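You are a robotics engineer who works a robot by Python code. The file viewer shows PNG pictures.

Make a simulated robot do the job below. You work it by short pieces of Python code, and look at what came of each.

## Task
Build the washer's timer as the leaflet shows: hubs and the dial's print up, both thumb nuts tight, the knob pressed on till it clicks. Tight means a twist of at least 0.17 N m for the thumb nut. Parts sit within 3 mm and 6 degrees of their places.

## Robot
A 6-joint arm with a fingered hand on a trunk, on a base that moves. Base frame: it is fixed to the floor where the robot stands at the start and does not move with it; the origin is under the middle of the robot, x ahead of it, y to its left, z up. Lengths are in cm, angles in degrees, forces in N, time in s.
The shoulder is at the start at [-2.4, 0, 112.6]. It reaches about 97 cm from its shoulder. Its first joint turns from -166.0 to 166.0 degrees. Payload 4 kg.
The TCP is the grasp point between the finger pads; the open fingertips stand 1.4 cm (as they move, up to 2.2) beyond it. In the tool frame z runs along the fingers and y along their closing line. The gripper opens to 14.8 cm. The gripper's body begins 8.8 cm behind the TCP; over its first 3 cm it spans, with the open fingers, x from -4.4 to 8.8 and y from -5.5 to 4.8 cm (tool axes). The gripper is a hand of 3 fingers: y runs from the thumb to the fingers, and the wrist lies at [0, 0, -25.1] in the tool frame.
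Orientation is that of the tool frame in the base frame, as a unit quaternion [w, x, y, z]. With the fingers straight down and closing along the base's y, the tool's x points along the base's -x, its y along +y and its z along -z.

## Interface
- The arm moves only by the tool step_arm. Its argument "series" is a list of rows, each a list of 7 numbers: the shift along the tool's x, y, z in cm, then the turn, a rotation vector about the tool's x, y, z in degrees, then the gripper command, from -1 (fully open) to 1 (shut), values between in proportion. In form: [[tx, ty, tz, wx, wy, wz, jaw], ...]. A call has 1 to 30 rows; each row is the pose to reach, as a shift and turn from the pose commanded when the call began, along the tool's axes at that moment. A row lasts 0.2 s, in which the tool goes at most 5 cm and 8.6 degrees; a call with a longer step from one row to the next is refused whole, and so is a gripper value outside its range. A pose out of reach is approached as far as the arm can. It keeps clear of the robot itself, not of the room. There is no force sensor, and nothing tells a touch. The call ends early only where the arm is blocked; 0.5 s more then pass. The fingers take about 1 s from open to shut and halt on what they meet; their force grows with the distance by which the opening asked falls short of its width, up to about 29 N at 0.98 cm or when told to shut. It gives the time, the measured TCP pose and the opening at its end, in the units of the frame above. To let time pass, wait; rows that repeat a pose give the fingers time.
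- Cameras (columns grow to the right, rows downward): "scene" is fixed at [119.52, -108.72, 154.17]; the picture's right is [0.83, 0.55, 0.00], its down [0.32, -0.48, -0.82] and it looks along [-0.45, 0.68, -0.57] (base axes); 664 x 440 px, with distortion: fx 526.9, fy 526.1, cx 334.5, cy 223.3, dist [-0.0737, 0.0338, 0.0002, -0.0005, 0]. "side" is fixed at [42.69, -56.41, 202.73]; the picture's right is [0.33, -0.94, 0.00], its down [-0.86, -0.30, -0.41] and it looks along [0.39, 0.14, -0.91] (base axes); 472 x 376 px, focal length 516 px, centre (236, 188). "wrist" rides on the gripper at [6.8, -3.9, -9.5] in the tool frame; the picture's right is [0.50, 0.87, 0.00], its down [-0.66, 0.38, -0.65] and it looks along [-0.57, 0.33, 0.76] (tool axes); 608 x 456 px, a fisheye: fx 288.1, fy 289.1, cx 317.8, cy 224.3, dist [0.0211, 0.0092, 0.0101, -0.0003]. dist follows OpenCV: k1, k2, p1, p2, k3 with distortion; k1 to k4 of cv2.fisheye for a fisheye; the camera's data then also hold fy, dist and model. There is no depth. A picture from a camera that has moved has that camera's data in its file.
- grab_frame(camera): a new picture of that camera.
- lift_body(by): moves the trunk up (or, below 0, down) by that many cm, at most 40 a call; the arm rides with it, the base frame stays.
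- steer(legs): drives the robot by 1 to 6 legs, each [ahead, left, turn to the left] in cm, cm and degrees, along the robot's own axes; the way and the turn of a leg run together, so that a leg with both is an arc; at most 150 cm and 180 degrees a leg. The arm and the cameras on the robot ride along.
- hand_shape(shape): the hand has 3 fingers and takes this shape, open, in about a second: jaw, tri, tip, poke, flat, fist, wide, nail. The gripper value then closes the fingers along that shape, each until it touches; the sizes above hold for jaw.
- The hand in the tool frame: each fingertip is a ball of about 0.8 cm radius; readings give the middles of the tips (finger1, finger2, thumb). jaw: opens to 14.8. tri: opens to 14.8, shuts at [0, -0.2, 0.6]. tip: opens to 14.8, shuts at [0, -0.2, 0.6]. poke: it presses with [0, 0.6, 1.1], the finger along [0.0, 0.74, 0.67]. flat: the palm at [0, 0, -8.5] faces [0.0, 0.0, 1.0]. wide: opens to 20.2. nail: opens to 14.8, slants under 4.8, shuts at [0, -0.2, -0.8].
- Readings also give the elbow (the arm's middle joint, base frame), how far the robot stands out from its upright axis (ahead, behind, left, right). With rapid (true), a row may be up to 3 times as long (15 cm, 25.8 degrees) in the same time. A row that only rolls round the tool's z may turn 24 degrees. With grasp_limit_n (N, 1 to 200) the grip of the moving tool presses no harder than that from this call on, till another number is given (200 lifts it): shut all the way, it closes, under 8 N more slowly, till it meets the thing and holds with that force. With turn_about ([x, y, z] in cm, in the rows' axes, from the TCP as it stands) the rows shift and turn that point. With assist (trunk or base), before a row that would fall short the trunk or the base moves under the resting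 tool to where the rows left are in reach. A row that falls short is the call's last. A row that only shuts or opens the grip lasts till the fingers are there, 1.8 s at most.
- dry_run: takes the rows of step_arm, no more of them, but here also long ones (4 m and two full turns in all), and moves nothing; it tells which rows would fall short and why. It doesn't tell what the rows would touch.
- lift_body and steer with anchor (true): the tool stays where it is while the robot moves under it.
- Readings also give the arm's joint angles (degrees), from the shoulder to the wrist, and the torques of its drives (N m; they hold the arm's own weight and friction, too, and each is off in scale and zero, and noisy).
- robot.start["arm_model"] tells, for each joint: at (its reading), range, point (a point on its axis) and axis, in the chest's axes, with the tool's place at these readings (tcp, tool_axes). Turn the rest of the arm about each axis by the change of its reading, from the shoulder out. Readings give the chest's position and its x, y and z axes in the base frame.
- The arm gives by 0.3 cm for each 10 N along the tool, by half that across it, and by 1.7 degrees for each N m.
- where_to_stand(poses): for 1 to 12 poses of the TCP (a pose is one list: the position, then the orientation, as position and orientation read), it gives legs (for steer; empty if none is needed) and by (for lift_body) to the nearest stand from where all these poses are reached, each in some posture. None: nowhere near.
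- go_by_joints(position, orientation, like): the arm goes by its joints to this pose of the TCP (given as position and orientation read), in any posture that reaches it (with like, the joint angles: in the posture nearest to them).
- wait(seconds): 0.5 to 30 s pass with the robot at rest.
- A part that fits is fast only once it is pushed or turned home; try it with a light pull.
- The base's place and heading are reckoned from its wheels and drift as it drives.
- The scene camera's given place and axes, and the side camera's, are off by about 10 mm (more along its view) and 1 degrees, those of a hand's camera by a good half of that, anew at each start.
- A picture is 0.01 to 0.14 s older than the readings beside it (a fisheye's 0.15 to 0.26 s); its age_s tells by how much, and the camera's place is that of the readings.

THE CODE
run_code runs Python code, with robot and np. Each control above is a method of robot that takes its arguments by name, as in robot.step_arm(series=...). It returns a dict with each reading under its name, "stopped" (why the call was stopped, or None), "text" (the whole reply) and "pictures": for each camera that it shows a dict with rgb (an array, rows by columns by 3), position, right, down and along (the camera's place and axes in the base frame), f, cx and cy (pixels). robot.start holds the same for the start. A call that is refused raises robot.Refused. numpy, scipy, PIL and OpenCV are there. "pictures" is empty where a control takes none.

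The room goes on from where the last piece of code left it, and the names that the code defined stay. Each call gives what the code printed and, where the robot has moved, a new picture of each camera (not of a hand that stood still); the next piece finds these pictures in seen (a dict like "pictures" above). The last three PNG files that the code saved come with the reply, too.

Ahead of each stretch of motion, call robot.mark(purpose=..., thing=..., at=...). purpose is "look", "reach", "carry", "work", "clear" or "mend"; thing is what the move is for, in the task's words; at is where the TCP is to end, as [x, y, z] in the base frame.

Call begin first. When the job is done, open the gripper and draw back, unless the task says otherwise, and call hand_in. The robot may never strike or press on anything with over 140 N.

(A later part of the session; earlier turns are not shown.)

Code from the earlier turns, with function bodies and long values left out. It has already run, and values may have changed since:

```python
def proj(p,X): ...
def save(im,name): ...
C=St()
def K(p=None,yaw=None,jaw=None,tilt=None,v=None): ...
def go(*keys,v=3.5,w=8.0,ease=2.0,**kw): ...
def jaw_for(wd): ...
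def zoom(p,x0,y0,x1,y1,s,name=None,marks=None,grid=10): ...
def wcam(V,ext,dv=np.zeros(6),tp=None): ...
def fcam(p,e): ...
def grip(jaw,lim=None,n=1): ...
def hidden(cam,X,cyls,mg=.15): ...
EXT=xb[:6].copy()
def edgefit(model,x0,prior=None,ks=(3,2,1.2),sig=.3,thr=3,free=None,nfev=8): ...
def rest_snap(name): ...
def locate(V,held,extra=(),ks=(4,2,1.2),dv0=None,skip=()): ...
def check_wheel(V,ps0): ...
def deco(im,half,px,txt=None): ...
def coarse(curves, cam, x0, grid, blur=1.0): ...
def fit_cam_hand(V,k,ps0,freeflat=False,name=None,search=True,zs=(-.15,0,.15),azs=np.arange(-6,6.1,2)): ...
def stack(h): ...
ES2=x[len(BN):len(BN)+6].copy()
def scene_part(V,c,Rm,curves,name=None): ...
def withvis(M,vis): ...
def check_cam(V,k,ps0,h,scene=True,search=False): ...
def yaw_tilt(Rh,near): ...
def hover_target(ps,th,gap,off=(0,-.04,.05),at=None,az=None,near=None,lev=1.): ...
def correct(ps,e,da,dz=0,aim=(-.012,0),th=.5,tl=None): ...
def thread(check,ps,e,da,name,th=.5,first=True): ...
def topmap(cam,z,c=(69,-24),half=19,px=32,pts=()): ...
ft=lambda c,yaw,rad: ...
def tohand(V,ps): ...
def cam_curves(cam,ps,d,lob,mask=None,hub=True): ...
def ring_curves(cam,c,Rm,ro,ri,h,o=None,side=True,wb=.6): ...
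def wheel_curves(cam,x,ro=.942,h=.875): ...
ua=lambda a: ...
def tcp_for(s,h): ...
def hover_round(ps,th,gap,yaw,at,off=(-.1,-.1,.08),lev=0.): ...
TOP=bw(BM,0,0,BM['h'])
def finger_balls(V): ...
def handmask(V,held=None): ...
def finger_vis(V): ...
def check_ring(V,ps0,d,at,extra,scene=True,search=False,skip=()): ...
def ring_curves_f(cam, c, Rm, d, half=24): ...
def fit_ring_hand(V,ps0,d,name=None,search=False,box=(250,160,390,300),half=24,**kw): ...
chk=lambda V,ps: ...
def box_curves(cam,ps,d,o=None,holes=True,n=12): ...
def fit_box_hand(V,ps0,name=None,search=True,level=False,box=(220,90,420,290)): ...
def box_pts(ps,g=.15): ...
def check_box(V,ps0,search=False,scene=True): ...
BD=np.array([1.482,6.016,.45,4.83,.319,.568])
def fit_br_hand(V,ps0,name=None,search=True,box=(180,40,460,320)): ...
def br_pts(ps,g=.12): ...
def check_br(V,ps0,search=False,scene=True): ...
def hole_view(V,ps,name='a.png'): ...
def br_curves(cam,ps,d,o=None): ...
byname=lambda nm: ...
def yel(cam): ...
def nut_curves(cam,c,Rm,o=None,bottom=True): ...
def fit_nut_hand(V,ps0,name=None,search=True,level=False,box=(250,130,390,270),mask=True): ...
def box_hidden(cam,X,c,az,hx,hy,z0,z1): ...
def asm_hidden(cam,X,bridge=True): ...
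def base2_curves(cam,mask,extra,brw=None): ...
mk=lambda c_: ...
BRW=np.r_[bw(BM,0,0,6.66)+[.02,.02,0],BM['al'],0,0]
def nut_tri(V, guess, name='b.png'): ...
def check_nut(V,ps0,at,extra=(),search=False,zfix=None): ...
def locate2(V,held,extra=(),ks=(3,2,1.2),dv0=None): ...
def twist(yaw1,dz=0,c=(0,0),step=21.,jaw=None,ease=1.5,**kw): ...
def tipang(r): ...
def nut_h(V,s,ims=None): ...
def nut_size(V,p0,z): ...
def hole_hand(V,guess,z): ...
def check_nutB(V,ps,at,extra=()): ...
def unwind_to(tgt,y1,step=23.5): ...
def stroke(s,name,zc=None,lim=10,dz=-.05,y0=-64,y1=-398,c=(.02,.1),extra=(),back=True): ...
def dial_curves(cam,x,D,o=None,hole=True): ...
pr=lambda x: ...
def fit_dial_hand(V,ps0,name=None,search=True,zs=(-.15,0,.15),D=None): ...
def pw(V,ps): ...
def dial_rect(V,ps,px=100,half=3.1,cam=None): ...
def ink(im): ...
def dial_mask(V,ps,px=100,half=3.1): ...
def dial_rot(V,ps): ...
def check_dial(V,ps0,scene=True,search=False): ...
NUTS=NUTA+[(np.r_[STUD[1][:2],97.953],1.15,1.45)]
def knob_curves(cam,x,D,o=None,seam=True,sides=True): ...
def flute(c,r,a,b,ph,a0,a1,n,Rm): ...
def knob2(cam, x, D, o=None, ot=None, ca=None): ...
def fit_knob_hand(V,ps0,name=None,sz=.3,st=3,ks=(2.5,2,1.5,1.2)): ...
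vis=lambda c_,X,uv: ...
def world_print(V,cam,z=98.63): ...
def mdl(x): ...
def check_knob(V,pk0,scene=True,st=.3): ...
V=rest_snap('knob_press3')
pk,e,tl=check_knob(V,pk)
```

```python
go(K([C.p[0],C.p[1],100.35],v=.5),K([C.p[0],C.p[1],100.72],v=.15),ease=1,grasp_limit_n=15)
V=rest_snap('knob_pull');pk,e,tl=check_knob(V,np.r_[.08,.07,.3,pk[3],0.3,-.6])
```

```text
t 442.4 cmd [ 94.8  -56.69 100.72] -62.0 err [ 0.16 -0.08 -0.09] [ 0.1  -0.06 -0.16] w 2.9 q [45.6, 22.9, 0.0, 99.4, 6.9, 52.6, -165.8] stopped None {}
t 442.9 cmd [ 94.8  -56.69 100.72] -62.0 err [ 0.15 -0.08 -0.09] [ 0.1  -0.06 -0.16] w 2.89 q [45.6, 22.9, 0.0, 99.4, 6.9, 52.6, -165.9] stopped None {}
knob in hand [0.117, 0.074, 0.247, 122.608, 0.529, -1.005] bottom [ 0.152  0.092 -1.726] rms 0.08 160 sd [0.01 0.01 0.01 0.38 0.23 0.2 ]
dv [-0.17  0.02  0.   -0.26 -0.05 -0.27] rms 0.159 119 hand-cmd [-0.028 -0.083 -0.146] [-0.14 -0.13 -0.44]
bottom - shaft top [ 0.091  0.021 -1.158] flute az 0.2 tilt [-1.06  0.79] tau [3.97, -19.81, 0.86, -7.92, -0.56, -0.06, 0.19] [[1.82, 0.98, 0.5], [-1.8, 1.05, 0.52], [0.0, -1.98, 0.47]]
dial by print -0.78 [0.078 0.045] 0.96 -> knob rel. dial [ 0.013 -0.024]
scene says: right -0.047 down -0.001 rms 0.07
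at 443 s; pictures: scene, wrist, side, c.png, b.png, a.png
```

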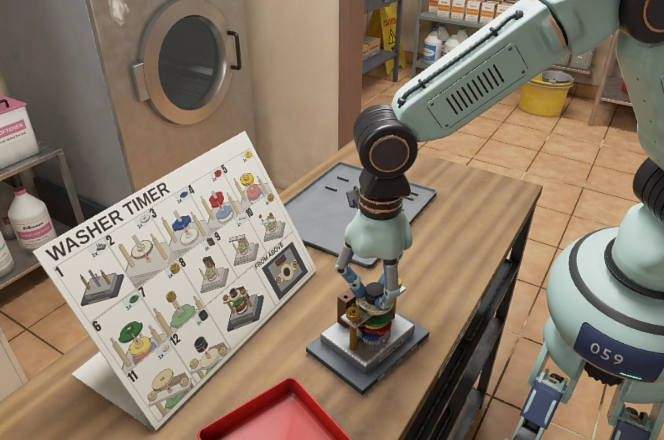

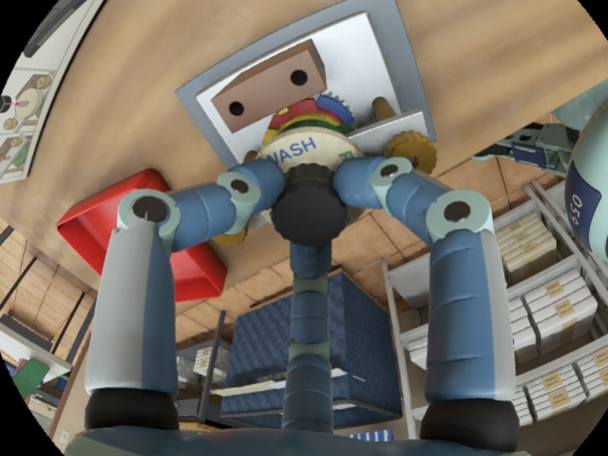

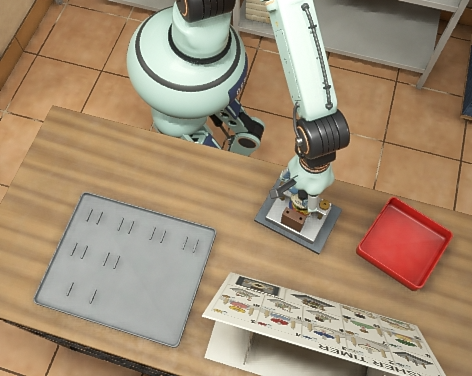

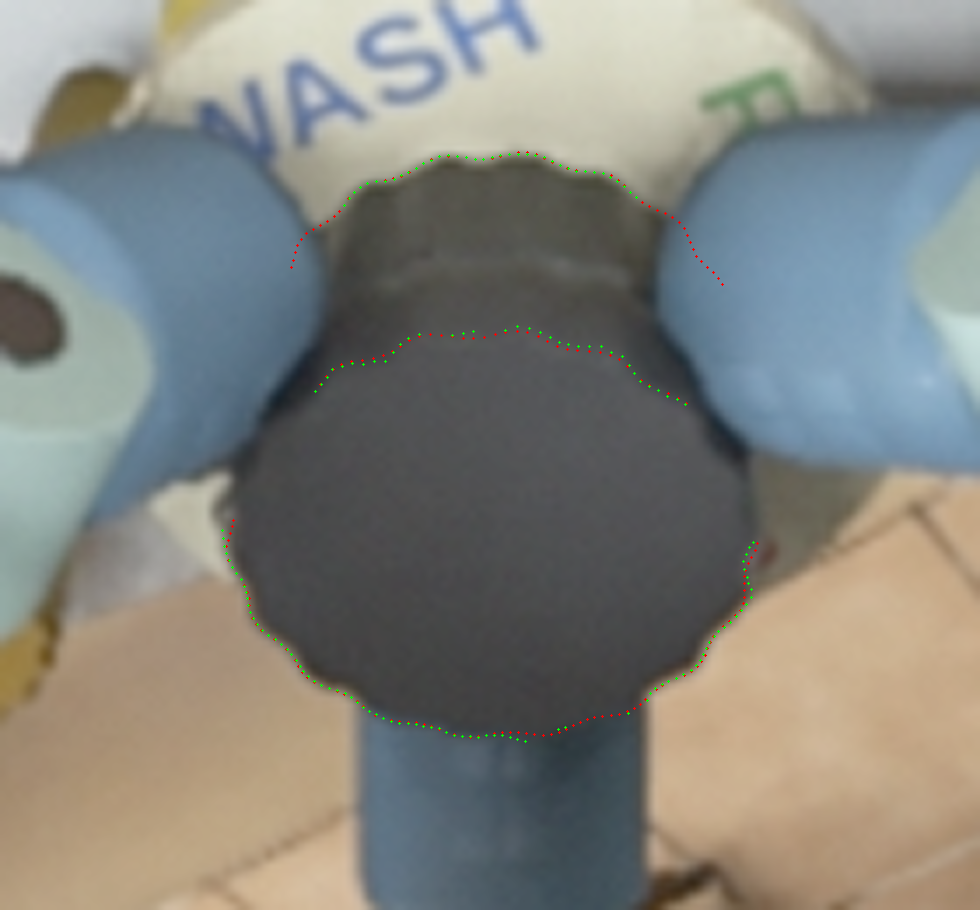

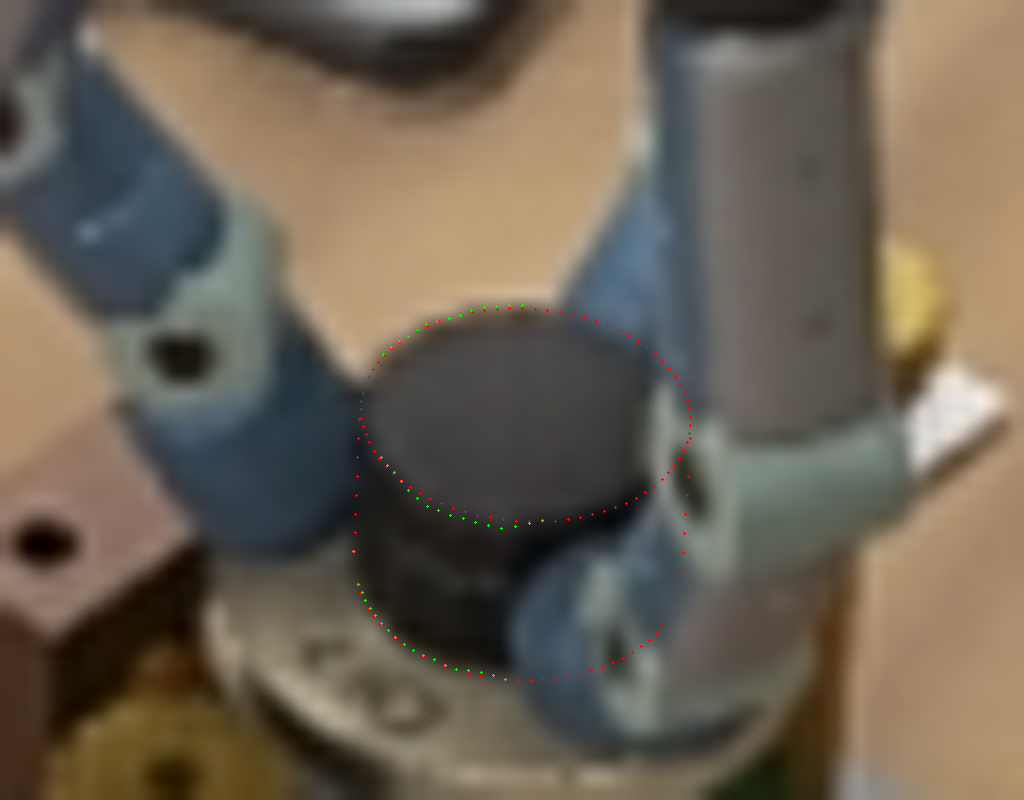

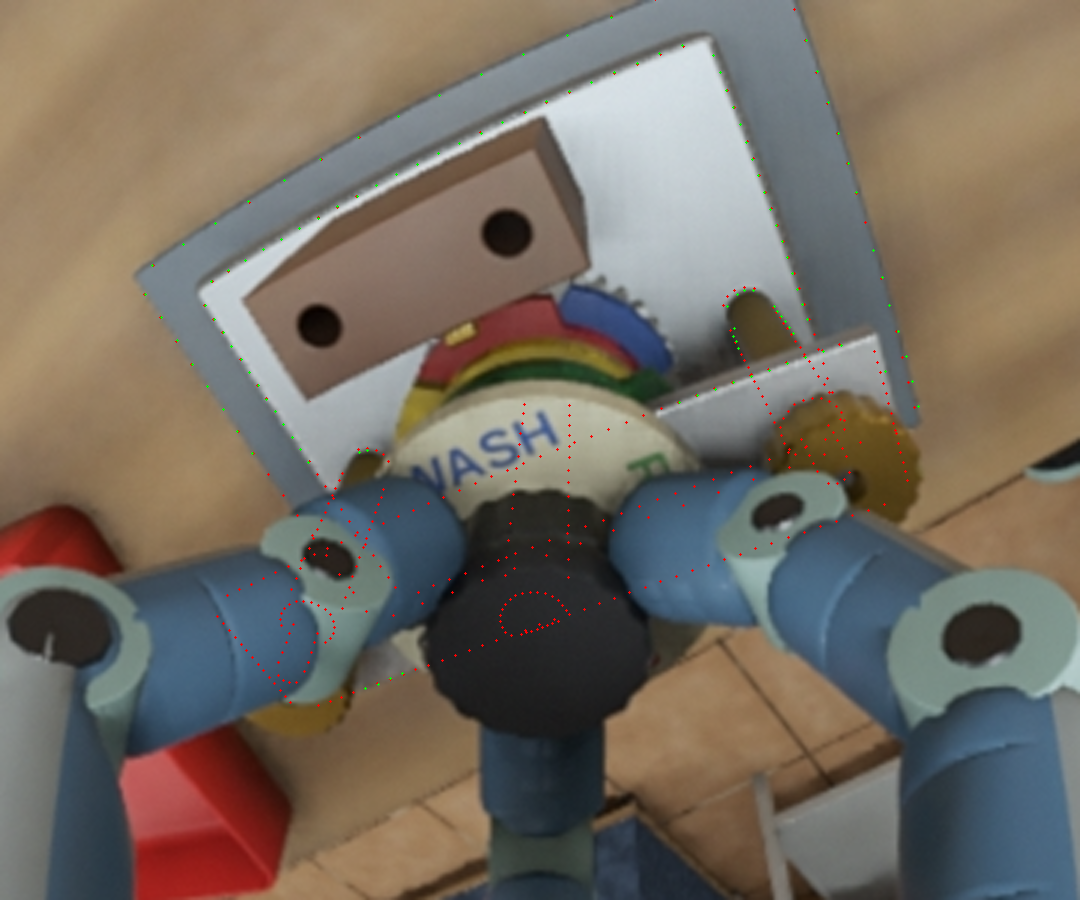

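```python
robot.mark(purpose="clear",thing="knob",at=[102,-47,116])
grip(jaw_for(4.2))
go(K(C.p+[0,0,3.0],v=1.5),K([96,-55,109],yaw=-70,jaw=-.4),K([102,-47,116],yaw=-85,jaw=-1),v=3.0)
V=rest_snap('final')
sc_=fcam(V['scene'],ES2);u,v=proj(sc_,np.r_[TOP[:2],96]).astype(int)
zoom(V['scene'],u-65,v-55,u+65,v+70,8,'a.png')
cam=wcam(V,EXT);u,v=proj(cam,np.r_[TOP[:2],96]).astype(int);print(u,v)
x0=int(np.clip(u-90,0,608-180));y0=int(np.clip(v-80,0,456-160));zoom(V['wrist'],x0,y0,x0+180,y0+160,6,'b.png')
zoom(V['scene'],215,235,310,340,10,'c.png')
```

```text
t 443.9 cmd [ 94.8  -56.69 100.72] -62.0 err [ 0.03 -0.07 -0.05] [ 0.1  -0.06 -0.26] w 4.36 q [45.7, 22.8, 0.0, 99.2, 6.8, 52.9, -165.8] stopped None {}
[[2.56, 1.43, 0.5], [-2.54, 1.52, 0.49], [-0.03, -2.95, 0.46]]
t 446.6 cmd [102. -47. 116.] -85.0 err [-0.03 -0.13  0.05] [-0.25  0.07 -0.22] w 14.68 q [50.4, -3.0, 0.0, 108.7, 6.3, 69.4, -145.7] stopped None {}
t 447.1 cmd [102. -47. 116.] -85.0 err [-0.01 -0.13  0.05] [-0.17  0.15 -0.06] w 14.75 q [50.4, -3.0, 0.0, 108.6, 6.3, 69.5, -145.7] stopped None {}
214 126
at 447 s; pictures: scene, wrist, side, a.png, b.png, c.png
```

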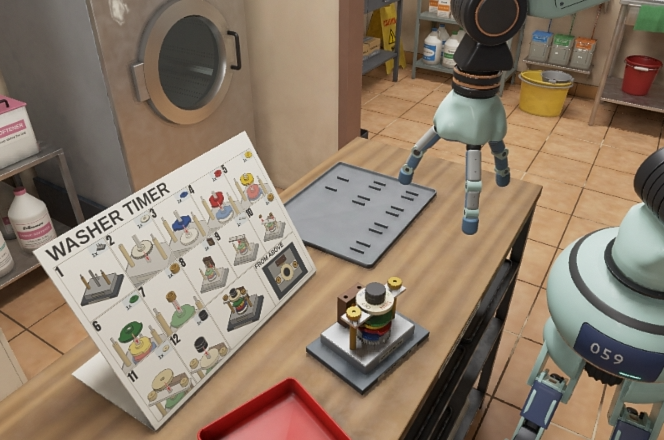

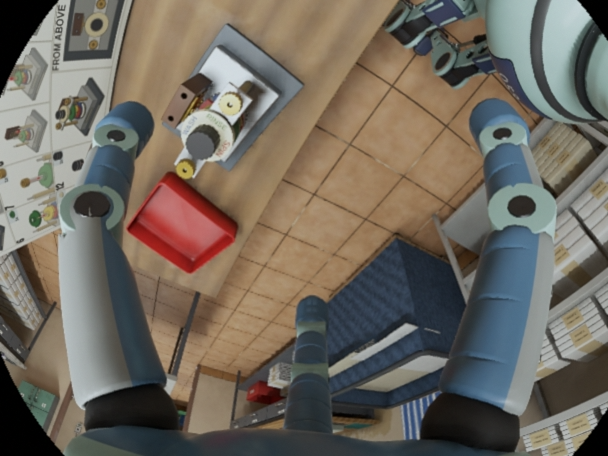

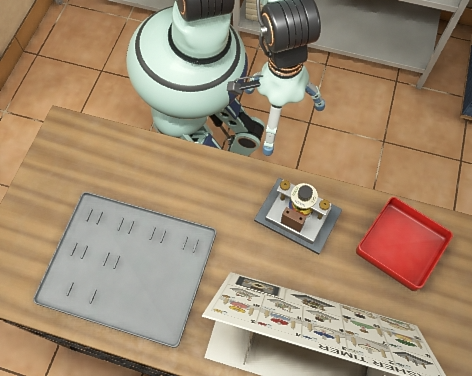

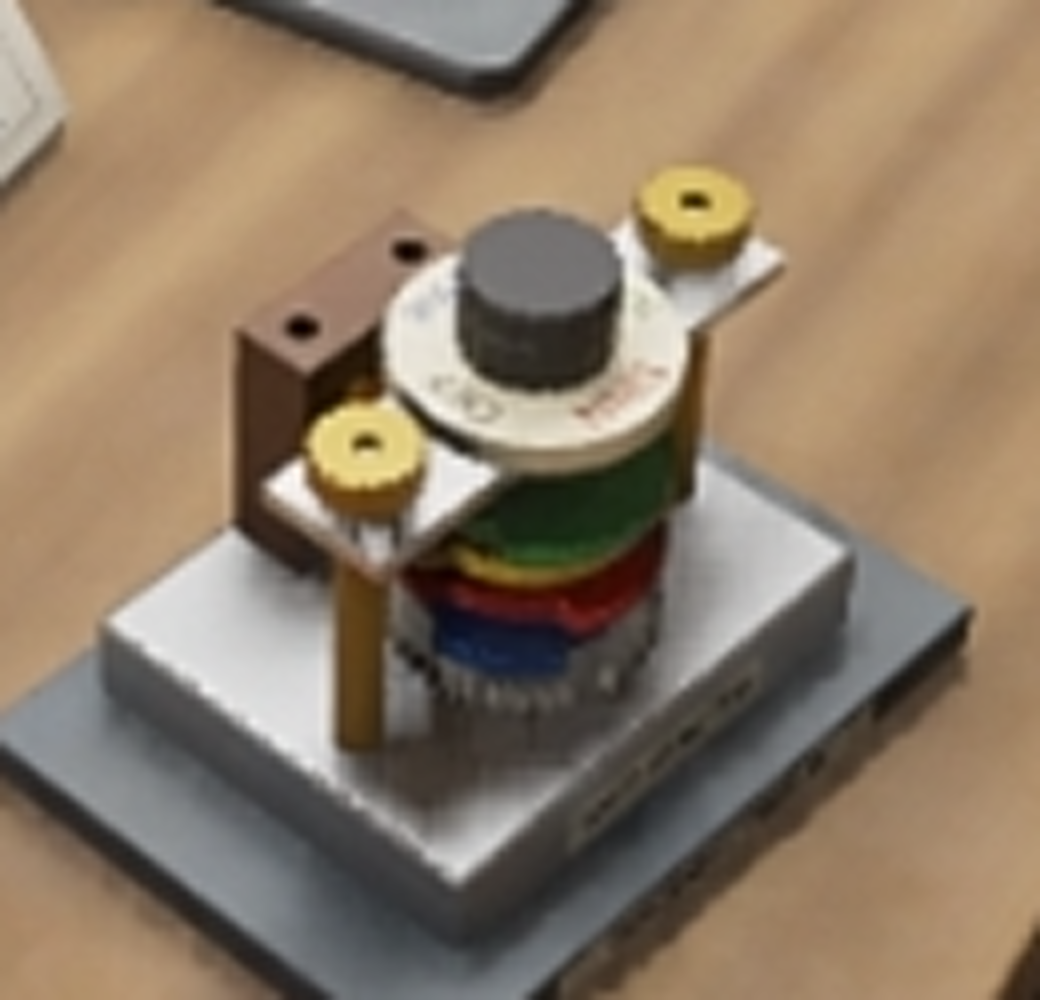

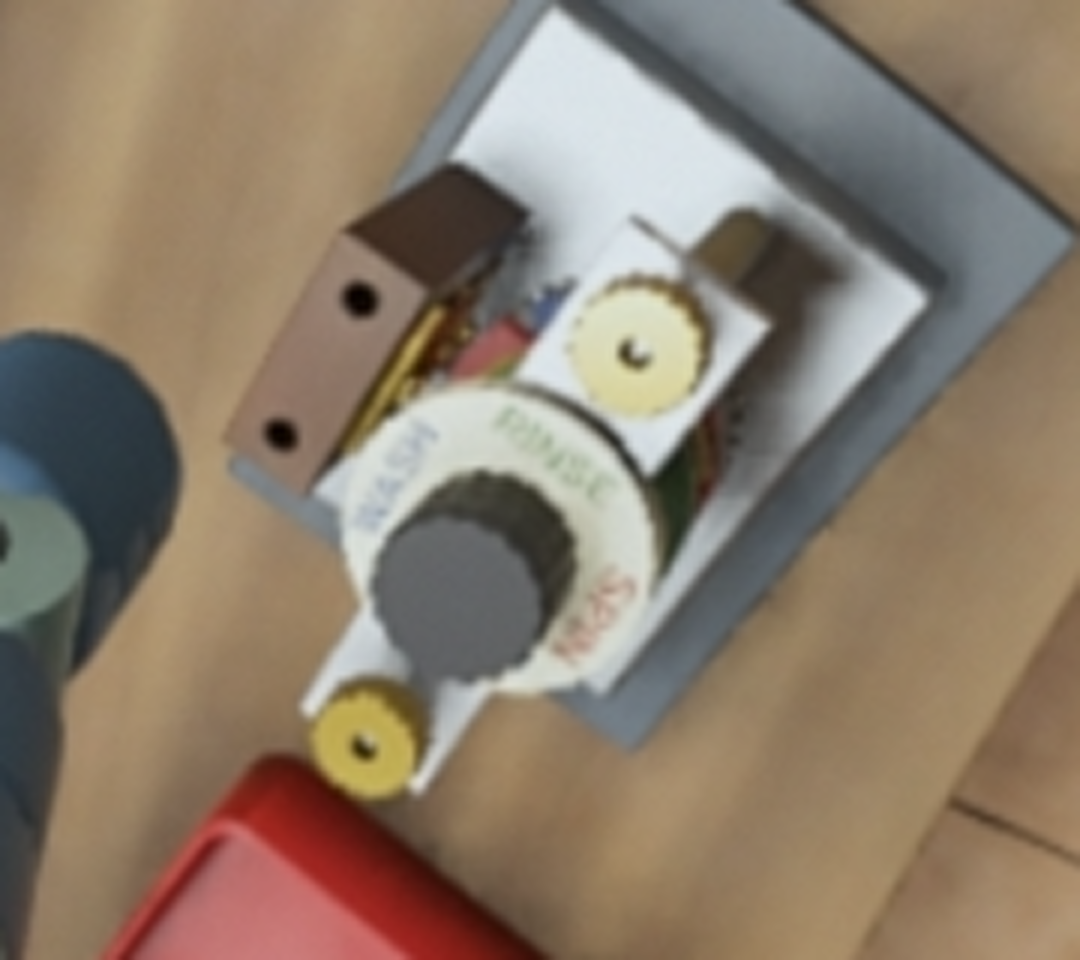

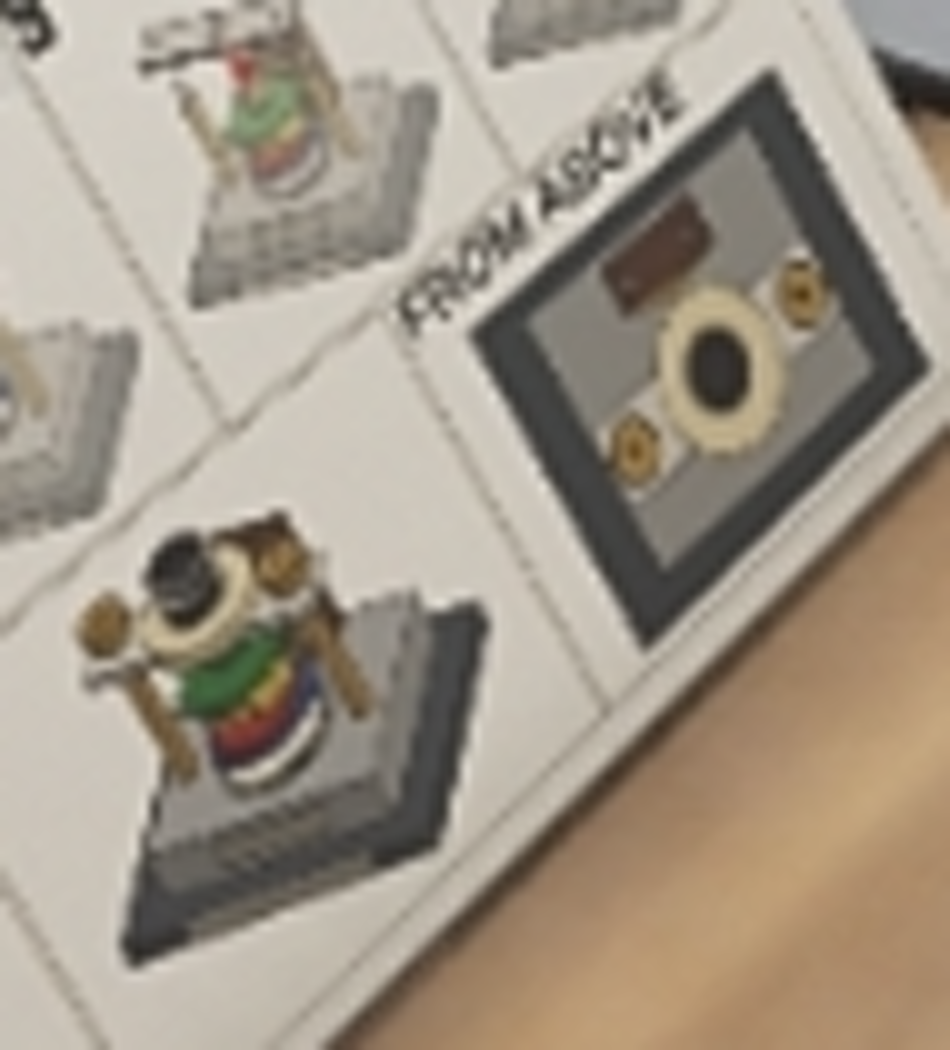

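```python
sc_=fcam(V['scene'],ES2)
def zfit(curves,z0,ks=(1.5,1.)):
    x,i=edgefit(lambda x:curves(np.r_[0,0,x[0]]+x[1]*np.array([sc_['right'][0],sc_['right'][1],0])),np.r_[z0,0],None,ks=ks);return x.round(2),round(i['rms'],2),i['n']
T0=np.r_[TOP[:2],0]
print('knob top',zfit(lambda d:knob_curves(sc_,np.r_[T0+d,0,0,0],[1.56,1.98,0]),100.8))
kv=lambda c_,X,uv:~hidden(c_,X,[(np.r_[TOP[:2],98.6],1.6,2.2)]+NUTS)
print('dial top',zfit(lambda d:ring_curves(sc_,T0+d,np.eye(3),2.94,0,0,dict(vis=kv)),98.75))
bv=lambda c_,X,uv:~hidden(c_,X,[(np.r_[TOP[:2],98.6],1.6,2.2),(np.r_[TOP[:2],98.0],3,.8)]+NUTS)
print('bridge top',zfit(lambda d:br_curves(sc_,np.r_[np.r_[BRW[:2],0]+d,BRW[3:]],BD,dict(vis=bv))[:4],98.05))
for s in (-1,1): print('nut',s,nut_h(V,s)[0],nut_h(byname('dial_pre'),s)[0])
V0=byname('v0');save(np.hstack([V0['side']['rgb'],V['side']['rgb']]),'a.png')
```

```text
knob top (array([ 1.0087e+02, -1.0000e-02]), np.float64(0.11), 132)
dial top (array([ 9.883e+01, -2.000e-02]), np.float64(0.07), 31)
bridge top (array([97.95, -0.21]), np.float64(0.11), 39)
nut -1 (np.float64(99.46), np.float64(0.0), np.float64(0.7)) (np.float64(99.46), np.float64(0.0), np.float64(0.68))
nut 1 (np.float64(99.39), np.float64(-0.02), np.float64(0.85)) (np.float64(99.39), np.float64(-0.02), np.float64(0.84))
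at 447 s; pictures: a.png
```

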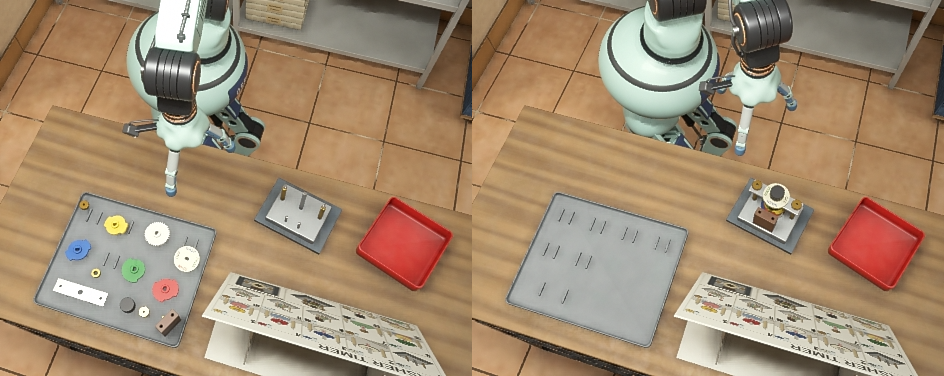

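Request:
hand_in()

```text
Handed in.
```

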